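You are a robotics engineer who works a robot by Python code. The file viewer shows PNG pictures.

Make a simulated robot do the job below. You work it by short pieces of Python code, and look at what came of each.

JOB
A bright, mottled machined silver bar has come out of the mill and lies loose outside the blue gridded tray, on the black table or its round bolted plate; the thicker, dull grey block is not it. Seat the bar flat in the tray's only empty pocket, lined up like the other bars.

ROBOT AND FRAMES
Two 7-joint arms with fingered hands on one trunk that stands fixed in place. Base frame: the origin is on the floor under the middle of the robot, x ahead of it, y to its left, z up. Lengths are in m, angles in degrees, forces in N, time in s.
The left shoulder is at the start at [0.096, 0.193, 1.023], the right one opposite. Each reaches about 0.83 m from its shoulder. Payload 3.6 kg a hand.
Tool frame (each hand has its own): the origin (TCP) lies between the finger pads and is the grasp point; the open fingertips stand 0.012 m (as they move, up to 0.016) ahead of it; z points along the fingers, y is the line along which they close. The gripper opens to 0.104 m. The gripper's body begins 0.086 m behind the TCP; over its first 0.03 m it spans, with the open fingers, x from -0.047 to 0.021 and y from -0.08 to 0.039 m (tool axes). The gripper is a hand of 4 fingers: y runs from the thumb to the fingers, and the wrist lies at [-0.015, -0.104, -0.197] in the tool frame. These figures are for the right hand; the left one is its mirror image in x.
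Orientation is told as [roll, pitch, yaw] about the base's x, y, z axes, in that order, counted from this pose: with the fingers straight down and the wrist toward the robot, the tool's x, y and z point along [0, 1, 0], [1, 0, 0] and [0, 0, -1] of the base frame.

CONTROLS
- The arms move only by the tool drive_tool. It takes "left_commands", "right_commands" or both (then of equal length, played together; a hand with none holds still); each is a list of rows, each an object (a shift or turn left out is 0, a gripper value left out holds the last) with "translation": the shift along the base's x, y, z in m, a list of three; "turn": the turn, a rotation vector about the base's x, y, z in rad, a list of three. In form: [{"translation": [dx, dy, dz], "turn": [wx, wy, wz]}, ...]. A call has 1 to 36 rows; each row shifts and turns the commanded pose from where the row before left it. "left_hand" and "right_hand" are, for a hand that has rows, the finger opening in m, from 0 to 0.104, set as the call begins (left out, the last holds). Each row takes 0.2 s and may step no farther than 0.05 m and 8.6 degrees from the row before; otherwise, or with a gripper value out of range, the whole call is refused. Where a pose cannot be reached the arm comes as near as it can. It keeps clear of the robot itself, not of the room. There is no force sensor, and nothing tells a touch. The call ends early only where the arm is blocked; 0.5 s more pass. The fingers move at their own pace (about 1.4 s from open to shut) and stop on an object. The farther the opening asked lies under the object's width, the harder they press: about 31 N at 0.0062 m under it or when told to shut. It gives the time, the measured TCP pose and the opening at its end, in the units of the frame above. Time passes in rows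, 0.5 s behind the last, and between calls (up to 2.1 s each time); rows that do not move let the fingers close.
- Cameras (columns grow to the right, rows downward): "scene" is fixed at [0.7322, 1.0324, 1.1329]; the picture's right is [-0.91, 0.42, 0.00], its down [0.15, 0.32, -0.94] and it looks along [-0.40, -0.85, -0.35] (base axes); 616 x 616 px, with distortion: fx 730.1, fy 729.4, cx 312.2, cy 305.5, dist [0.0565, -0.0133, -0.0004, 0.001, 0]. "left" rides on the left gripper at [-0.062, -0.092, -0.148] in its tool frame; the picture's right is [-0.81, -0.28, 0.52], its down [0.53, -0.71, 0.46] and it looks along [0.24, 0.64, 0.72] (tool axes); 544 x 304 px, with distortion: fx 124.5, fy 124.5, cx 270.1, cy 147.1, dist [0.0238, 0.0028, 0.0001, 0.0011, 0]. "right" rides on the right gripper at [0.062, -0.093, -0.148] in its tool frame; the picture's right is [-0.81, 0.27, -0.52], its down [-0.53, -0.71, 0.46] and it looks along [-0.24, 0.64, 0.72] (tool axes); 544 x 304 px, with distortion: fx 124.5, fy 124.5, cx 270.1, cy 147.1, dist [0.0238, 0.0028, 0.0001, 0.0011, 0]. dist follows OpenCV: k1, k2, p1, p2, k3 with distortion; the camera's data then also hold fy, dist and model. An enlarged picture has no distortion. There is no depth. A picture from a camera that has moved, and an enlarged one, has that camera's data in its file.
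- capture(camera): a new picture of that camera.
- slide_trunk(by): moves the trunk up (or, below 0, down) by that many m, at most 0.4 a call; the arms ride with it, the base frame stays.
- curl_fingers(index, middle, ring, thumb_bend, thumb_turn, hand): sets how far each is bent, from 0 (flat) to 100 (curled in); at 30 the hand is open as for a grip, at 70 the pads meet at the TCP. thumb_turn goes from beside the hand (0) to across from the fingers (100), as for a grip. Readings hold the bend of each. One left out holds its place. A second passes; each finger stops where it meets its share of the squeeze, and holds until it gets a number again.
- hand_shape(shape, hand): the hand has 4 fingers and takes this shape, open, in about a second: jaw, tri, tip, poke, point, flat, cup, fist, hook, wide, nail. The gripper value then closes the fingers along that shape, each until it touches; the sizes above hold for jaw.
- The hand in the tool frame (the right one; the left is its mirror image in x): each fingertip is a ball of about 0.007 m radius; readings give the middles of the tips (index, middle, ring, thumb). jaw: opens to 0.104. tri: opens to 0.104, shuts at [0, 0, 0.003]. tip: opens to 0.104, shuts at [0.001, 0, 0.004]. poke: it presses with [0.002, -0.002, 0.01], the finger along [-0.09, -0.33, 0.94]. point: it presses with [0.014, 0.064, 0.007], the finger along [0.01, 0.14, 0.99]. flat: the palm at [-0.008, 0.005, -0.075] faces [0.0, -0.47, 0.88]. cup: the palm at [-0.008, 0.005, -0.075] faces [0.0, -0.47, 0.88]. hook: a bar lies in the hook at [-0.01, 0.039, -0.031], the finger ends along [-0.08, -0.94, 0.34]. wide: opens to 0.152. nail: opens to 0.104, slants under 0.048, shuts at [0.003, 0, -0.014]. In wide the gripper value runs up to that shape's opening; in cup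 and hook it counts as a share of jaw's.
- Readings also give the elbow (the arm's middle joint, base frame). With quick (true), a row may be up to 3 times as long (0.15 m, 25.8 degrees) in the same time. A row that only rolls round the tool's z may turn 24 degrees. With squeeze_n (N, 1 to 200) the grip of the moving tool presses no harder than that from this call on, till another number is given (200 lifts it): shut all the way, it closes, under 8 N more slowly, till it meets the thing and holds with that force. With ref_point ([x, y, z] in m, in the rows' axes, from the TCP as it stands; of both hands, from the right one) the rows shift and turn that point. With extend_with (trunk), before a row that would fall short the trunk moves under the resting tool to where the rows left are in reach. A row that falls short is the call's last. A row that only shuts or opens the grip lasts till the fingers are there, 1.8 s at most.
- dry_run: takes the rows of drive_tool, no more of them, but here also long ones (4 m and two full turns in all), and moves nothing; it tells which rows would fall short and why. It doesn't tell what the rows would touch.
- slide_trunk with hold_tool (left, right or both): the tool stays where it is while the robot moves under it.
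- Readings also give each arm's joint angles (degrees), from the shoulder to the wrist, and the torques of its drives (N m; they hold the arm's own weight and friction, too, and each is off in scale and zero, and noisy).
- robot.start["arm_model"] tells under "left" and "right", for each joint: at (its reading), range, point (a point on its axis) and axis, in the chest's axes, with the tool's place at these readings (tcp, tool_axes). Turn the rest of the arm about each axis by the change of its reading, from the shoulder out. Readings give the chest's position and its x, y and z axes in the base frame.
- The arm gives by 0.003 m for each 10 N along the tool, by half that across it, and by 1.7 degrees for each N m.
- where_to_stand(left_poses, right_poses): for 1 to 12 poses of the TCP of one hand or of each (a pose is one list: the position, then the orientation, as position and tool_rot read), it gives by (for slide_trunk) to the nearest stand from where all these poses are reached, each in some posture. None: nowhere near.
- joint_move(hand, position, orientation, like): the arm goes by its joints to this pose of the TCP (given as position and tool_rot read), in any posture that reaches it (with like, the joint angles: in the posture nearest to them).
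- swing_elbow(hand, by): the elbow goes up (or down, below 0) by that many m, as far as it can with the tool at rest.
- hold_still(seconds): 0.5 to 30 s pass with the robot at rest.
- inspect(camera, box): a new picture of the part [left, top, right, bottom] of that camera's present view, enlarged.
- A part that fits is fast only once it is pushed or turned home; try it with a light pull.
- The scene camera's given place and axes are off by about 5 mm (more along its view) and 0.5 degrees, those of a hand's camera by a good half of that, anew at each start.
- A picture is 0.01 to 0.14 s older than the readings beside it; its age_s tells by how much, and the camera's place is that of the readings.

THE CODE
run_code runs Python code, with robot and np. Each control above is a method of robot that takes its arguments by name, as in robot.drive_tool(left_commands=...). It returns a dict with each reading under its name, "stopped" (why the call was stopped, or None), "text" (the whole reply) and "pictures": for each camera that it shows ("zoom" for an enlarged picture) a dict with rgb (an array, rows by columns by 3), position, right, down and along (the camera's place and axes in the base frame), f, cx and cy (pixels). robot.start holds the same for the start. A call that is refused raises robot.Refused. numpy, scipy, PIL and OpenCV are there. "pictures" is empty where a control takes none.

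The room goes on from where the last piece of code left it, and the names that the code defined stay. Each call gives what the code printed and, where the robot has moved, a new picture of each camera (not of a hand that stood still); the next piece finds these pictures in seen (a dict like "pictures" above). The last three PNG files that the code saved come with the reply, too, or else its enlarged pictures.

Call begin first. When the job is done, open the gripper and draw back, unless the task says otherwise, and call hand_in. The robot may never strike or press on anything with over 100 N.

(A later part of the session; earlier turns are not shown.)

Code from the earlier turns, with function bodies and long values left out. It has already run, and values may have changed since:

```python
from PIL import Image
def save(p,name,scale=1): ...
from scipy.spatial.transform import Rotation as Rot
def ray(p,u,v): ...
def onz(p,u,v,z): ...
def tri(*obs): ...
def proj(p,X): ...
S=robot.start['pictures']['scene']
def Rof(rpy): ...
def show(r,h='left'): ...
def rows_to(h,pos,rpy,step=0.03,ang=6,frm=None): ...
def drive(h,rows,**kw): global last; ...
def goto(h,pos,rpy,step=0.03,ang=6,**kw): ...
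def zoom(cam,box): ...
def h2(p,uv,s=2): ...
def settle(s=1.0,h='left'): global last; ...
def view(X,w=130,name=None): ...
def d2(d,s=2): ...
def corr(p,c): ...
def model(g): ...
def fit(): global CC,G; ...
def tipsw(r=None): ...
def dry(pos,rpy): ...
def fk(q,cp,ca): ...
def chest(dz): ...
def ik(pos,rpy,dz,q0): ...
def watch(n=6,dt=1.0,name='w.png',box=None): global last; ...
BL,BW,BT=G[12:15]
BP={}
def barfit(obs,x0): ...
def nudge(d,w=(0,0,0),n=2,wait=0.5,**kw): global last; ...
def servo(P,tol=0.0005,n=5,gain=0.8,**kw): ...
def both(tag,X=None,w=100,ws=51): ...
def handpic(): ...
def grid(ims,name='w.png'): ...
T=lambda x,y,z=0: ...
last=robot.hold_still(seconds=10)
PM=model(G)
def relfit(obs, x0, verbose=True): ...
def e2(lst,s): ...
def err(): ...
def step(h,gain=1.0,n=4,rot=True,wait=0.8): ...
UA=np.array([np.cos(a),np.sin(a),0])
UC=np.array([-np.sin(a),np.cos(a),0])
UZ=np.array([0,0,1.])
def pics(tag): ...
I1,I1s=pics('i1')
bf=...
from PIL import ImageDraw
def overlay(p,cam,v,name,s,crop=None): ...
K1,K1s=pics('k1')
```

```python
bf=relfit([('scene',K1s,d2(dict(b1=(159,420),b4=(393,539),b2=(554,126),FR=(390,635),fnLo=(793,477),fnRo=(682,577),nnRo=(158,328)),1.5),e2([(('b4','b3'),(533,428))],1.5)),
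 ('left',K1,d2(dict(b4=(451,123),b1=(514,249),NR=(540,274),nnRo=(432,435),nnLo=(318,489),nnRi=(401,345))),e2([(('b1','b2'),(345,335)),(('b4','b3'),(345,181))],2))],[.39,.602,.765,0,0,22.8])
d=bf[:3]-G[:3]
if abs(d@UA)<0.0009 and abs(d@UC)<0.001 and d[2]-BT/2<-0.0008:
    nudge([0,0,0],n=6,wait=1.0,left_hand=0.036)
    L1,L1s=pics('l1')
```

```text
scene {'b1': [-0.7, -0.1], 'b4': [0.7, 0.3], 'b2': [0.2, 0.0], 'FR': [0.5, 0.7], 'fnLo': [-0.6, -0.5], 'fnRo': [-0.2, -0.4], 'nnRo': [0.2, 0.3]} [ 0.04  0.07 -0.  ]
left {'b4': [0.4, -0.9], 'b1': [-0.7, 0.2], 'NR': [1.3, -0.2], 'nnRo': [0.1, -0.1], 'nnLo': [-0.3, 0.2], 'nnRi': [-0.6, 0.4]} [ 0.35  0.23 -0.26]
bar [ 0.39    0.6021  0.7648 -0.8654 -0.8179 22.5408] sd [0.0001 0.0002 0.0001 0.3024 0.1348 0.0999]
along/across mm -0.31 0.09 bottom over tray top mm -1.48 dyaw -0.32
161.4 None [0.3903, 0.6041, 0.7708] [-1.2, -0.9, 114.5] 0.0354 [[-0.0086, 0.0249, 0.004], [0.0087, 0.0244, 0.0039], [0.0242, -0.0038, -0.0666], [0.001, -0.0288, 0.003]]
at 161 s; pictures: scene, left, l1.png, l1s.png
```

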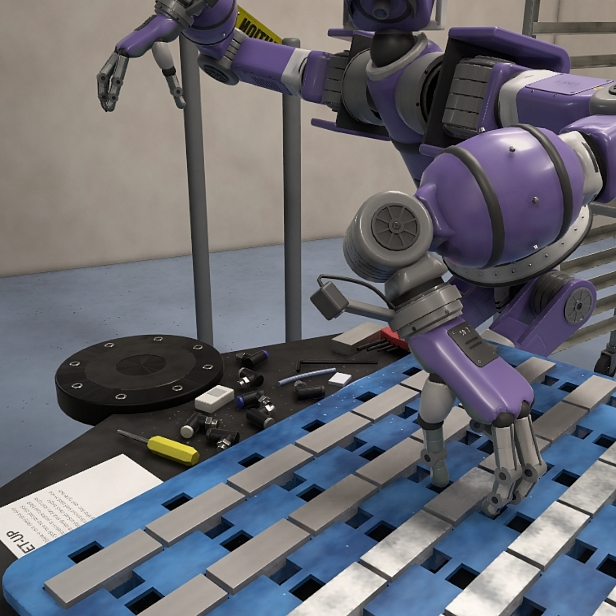

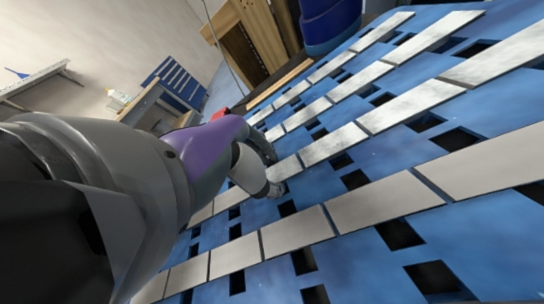

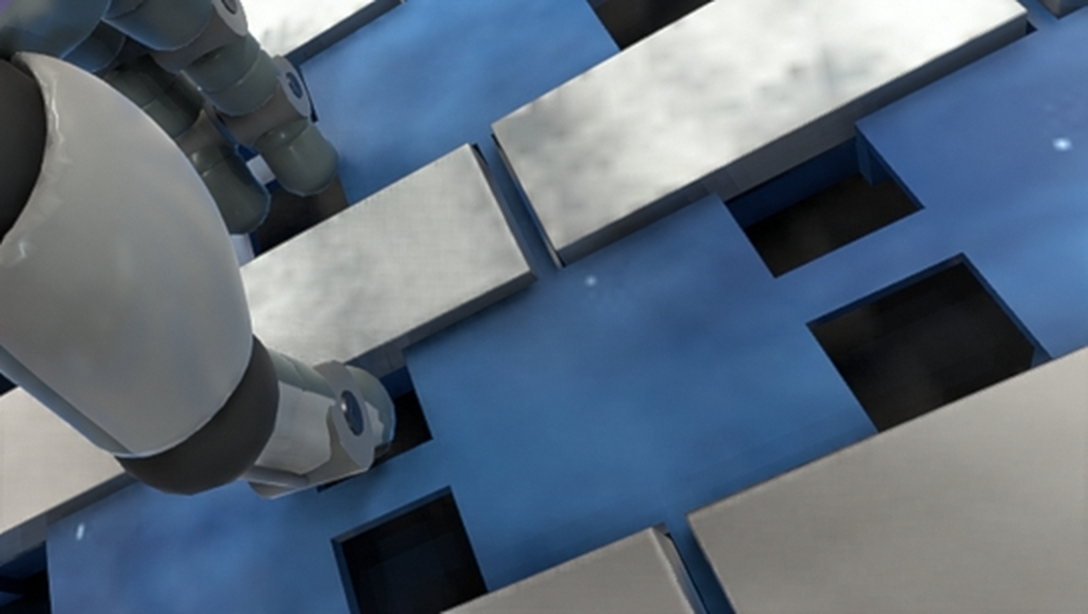

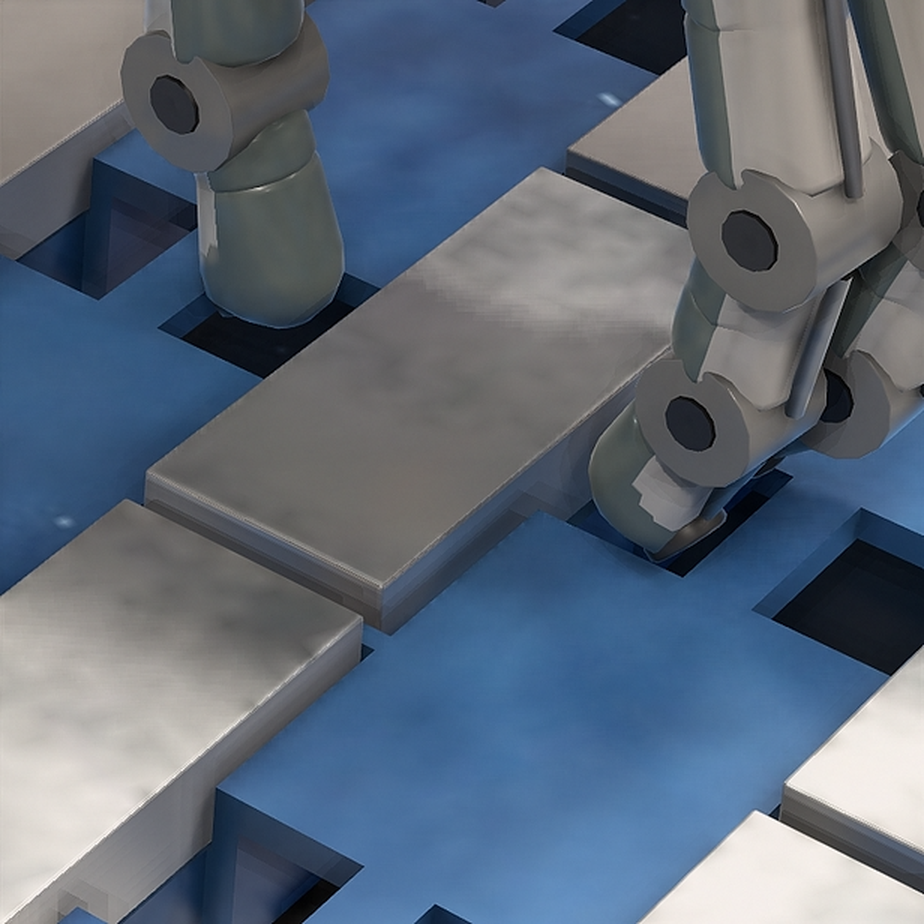

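```python
nudge([0,0,0.03],n=6,wait=0.5)
goto('left',[0.35,0.595,0.85],[0,0,112],0.02,5,left_hand=0.104);settle(1.0)
M1=view([G[0],G[1],0.765],130,'m1.png')
M1s=zoom('scene',[405,445,525,565]);save(M1s,'m1s.png',1.5)
```

```text
163.5 None [0.3888, 0.6023, 0.7997] [-1.2, -0.6, 114.7] 0.0354 [[-0.0086, 0.0249, 0.004], [0.0087, 0.0244, 0.0039], [0.025, -0.0067, -0.0553], [0.0005, -0.0275, 0.0026]]
t 164.8 stopped None | left [0.352, 0.5955, 0.8524] [0.3, 0.2, 111.9] open 0.0992 
  q [146.6, 96.5, -107.6, 104.1, 55.0, -110.6, 112.5] elbow [0.0882, 0.5073, 1.0301] 
  tq [2.74, -6.75, 8.06, 0.74, -0.49, -0.27, -0.02] 
  tips [[-0.0094, 0.0582, 0.0026], [0.0085, 0.0592, 0.0042], [0.025, -0.0067, -0.0553], [-0.0003, -0.0595, 0.0014]] [30.0, 30.0, 95.0, 13.0, 99.0]
t 165.8 stopped None | left [0.3523, 0.5956, 0.852] [0.4, 0.2, 112.0] open 0.0998 
  q [146.6, 96.4, -107.6, 104.0, 55.0, -110.6, 112.5] elbow [0.0882, 0.5073, 1.0301] 
  tq [3.17, -6.61, 7.91, 0.8, -0.59, -0.32, 0.01] 
  tips [[-0.0094, 0.0582, 0.0026], [0.0085, 0.0592, 0.0042], [0.025, -0.0067, -0.0553], [-0.0003, -0.0595, 0.0014]] [30.0, 30.0, 95.0, 13.0, 97.0]
at 166 s; pictures: scene, left, m1.png, m1s.png
```

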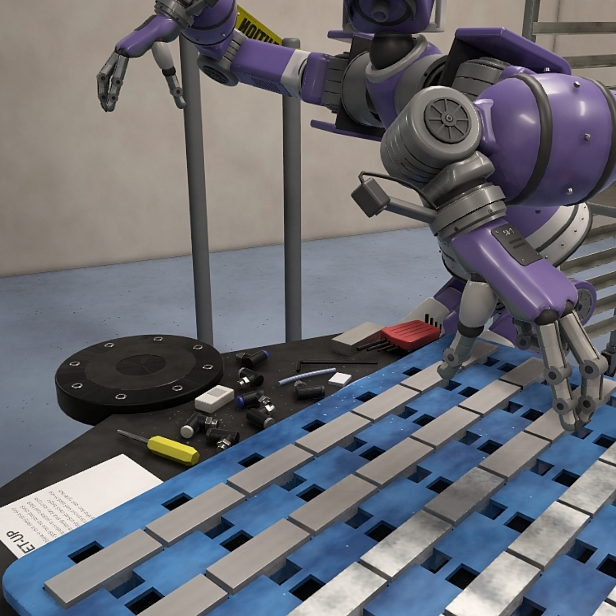

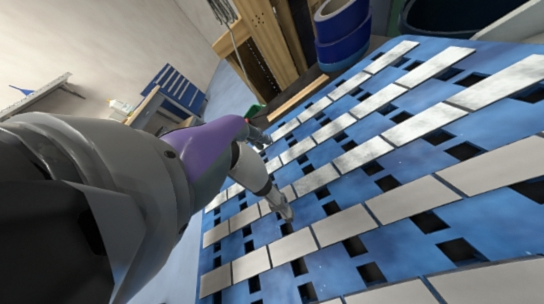

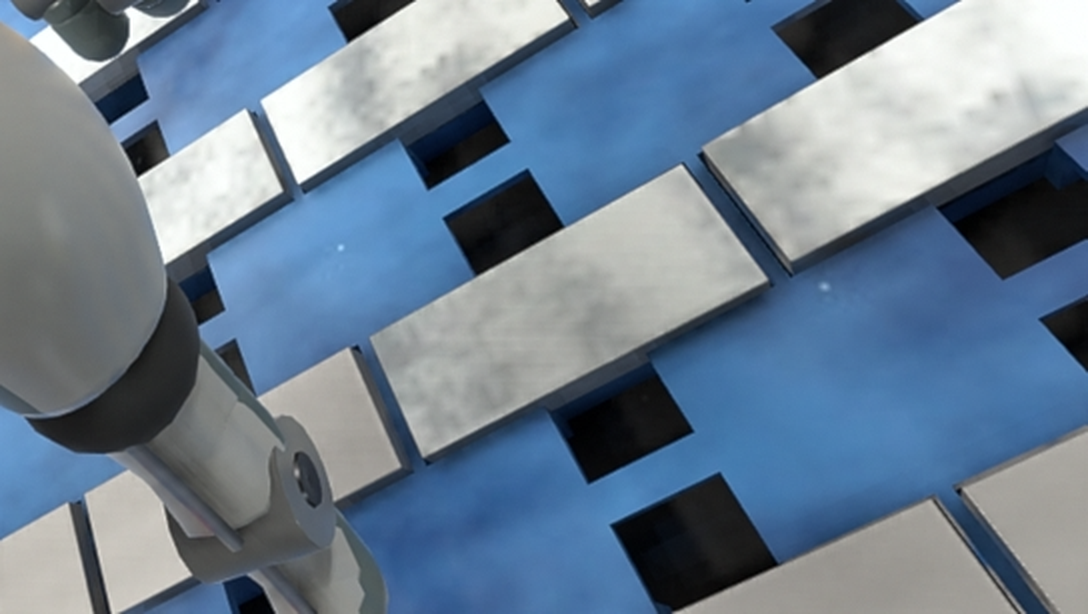

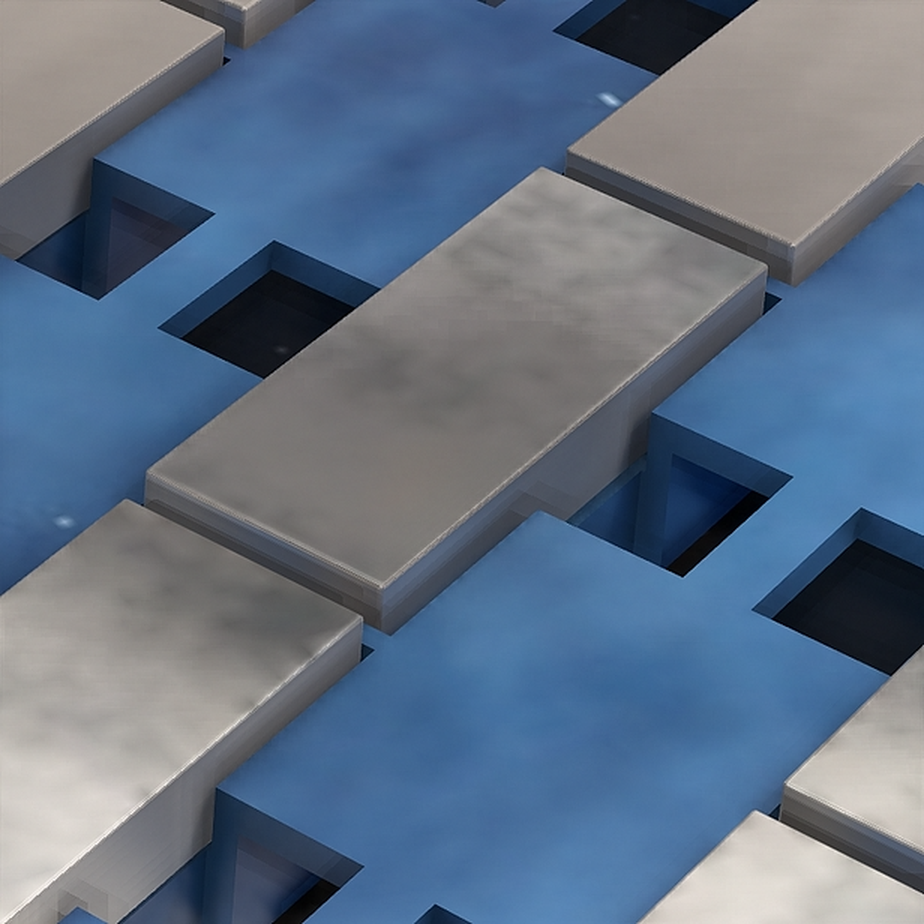

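```python
bf=relfit([('scene',M1s,d2(dict(b1=(146,470),b4=(383,587),b2=(542,167),b3=(767,266),FL=(782,299),fnLo=(793,477),fnRo=(682,577),nnRo=(158,328),nnLo=(274,240)),1.5),[]),
 ('left',M1,d2(dict(b4=(681,164),b1=(768,281),b2=(422,456),b3=(370,337),nnRo=(694,432),nnLo=(588,484),fnRo=(528,169),fnLo=(442,218))),[])],[.39,.602,.759,0,0,22.8])
if dry([0.38,0.48,0.96],[0,0,60]): goto('left',[0.38,0.48,0.96],[0,0,60],0.03,6)
settle(2.0)
Sf=robot.capture(camera='scene')['pictures']['scene']
A_=np.asarray(S['rgb']).astype(int);B_=np.asarray(Sf['rgb']).astype(int)
Image.fromarray(np.hstack([A_[300:],B_[300:]]).astype(np.uint8)).save('cmp.png')
Image.fromarray(np.clip(np.abs(A_-B_)[300:]*4,0,255).astype(np.uint8)).save('diff.png')
N1s=zoom('scene',[360,400,600,600]);save(N1s,'n1s.png',1.3)
```

```text
scene {'b1': [0.4, -0.1], 'b4': [-0.7, 0.2], 'b2': [-0.2, 0.1], 'b3': [0.8, -0.1], 'FL': [0.2, 0.0], 'fnLo': [-0.6, -0.5], 'fnRo': [-0.3, -0.4], 'nnRo': [0.1, 0.3], 'nnLo': [0.4, 0.6]} [0.05 0.07 0.04]
left {'b4': [0.4, -0.4], 'b1': [0.4, -0.9], 'b2': [0.2, 1.4], 'b3': [-0.8, 0.5], 'nnRo': [0.4, -0.1], 'nnLo': [0.1, 0.2], 'fnRo': [-0.0, -0.4], 'fnLo': [0.2, -0.1]} [ 0.43  0.03 -0.43]
bar [ 0.3906  0.6016  0.7588 -0.1597 -0.3292 22.6611] sd [0.0001 0.0002 0.0002 0.2648 0.1011 0.0828]
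along/across mm 0.05 -0.64 bottom over tray top mm -7.43 dyaw -0.2
every row is in reach
left fingertips at the last pose, as now bent (base frame): [[0.416, 0.527, 0.955], [0.401, 0.537, 0.954], [0.354, 0.487, 1.013], [0.349, 0.429, 0.957]]
t 167.9 stopped None | left [0.3782, 0.4812, 0.9578] [0.1, -0.4, 60.2] open 0.0998 
  q [151.4, 99.1, -89.7, 126.9, 63.2, -108.5, 76.0] elbow [0.0742, 0.5038, 1.035] 
  tq [2.54, -6.35, 7.11, 0.02, -0.5, 0.11, -0.03] 
  tips [[-0.0094, 0.0582, 0.0026], [0.0085, 0.0592, 0.0042], [0.025, -0.0067, -0.0553], [-0.0003, -0.0595, 0.0014]] [30.0, 30.0, 95.0, 13.0, 97.0]
t 169.9 stopped None | left [0.3785, 0.4813, 0.9576] [0.1, -0.3, 60.3] open 0.0998 
  q [151.4, 99.1, -89.7, 126.8, 63.3, -108.5, 76.1] elbow [0.0752, 0.5039, 1.0377] 
  tq [2.46, -6.73, 7.11, -0.08, -0.63, 0.05, 0.03] 
  tips [[-0.0094, 0.0582, 0.0026], [0.0085, 0.0592, 0.0042], [0.025, -0.0067, -0.0553], [-0.0003, -0.0595, 0.0014]] [30.0, 30.0, 95.0, 13.0, 97.0]
at 170 s; pictures: scene, left, cmp.png, diff.png, n1s.png
```

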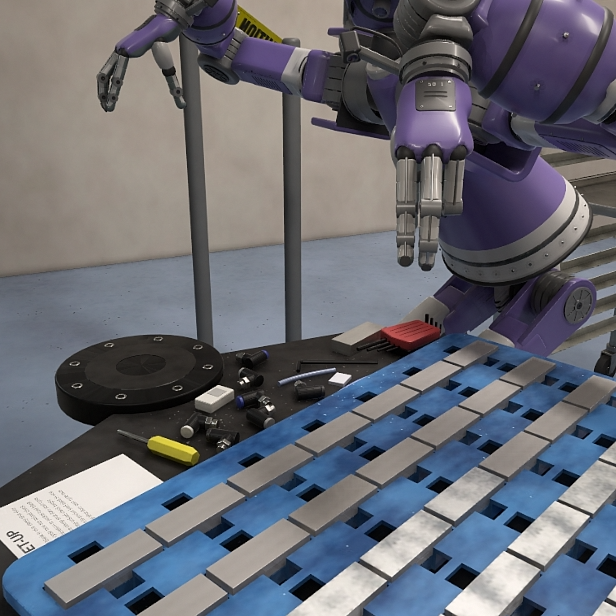

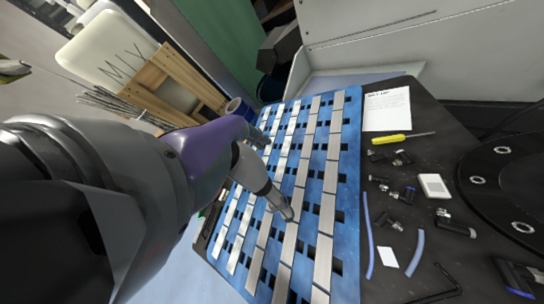

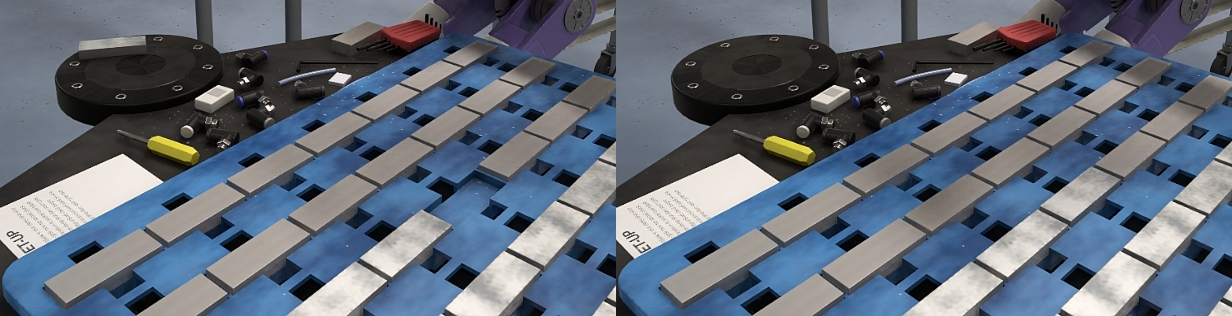

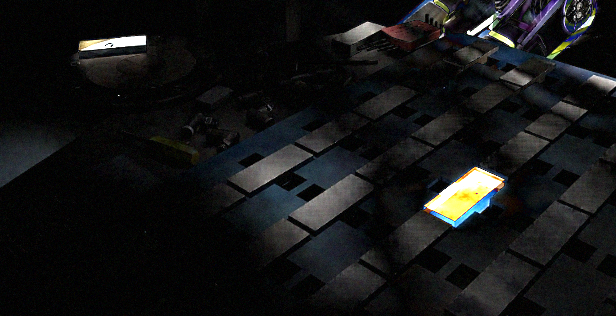

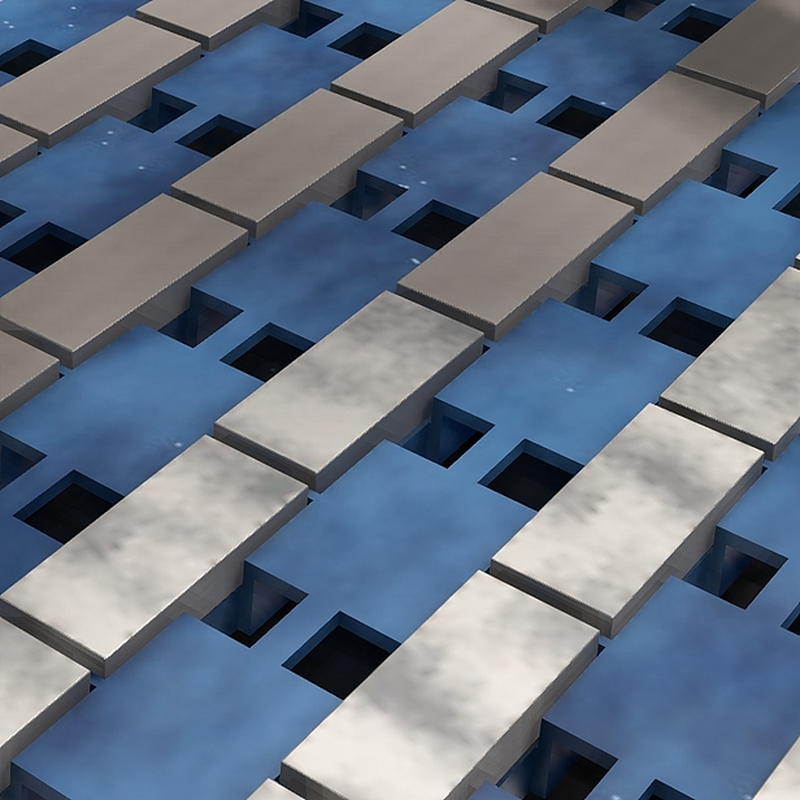

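Request:
hand_in()

```text
Handed in.
```

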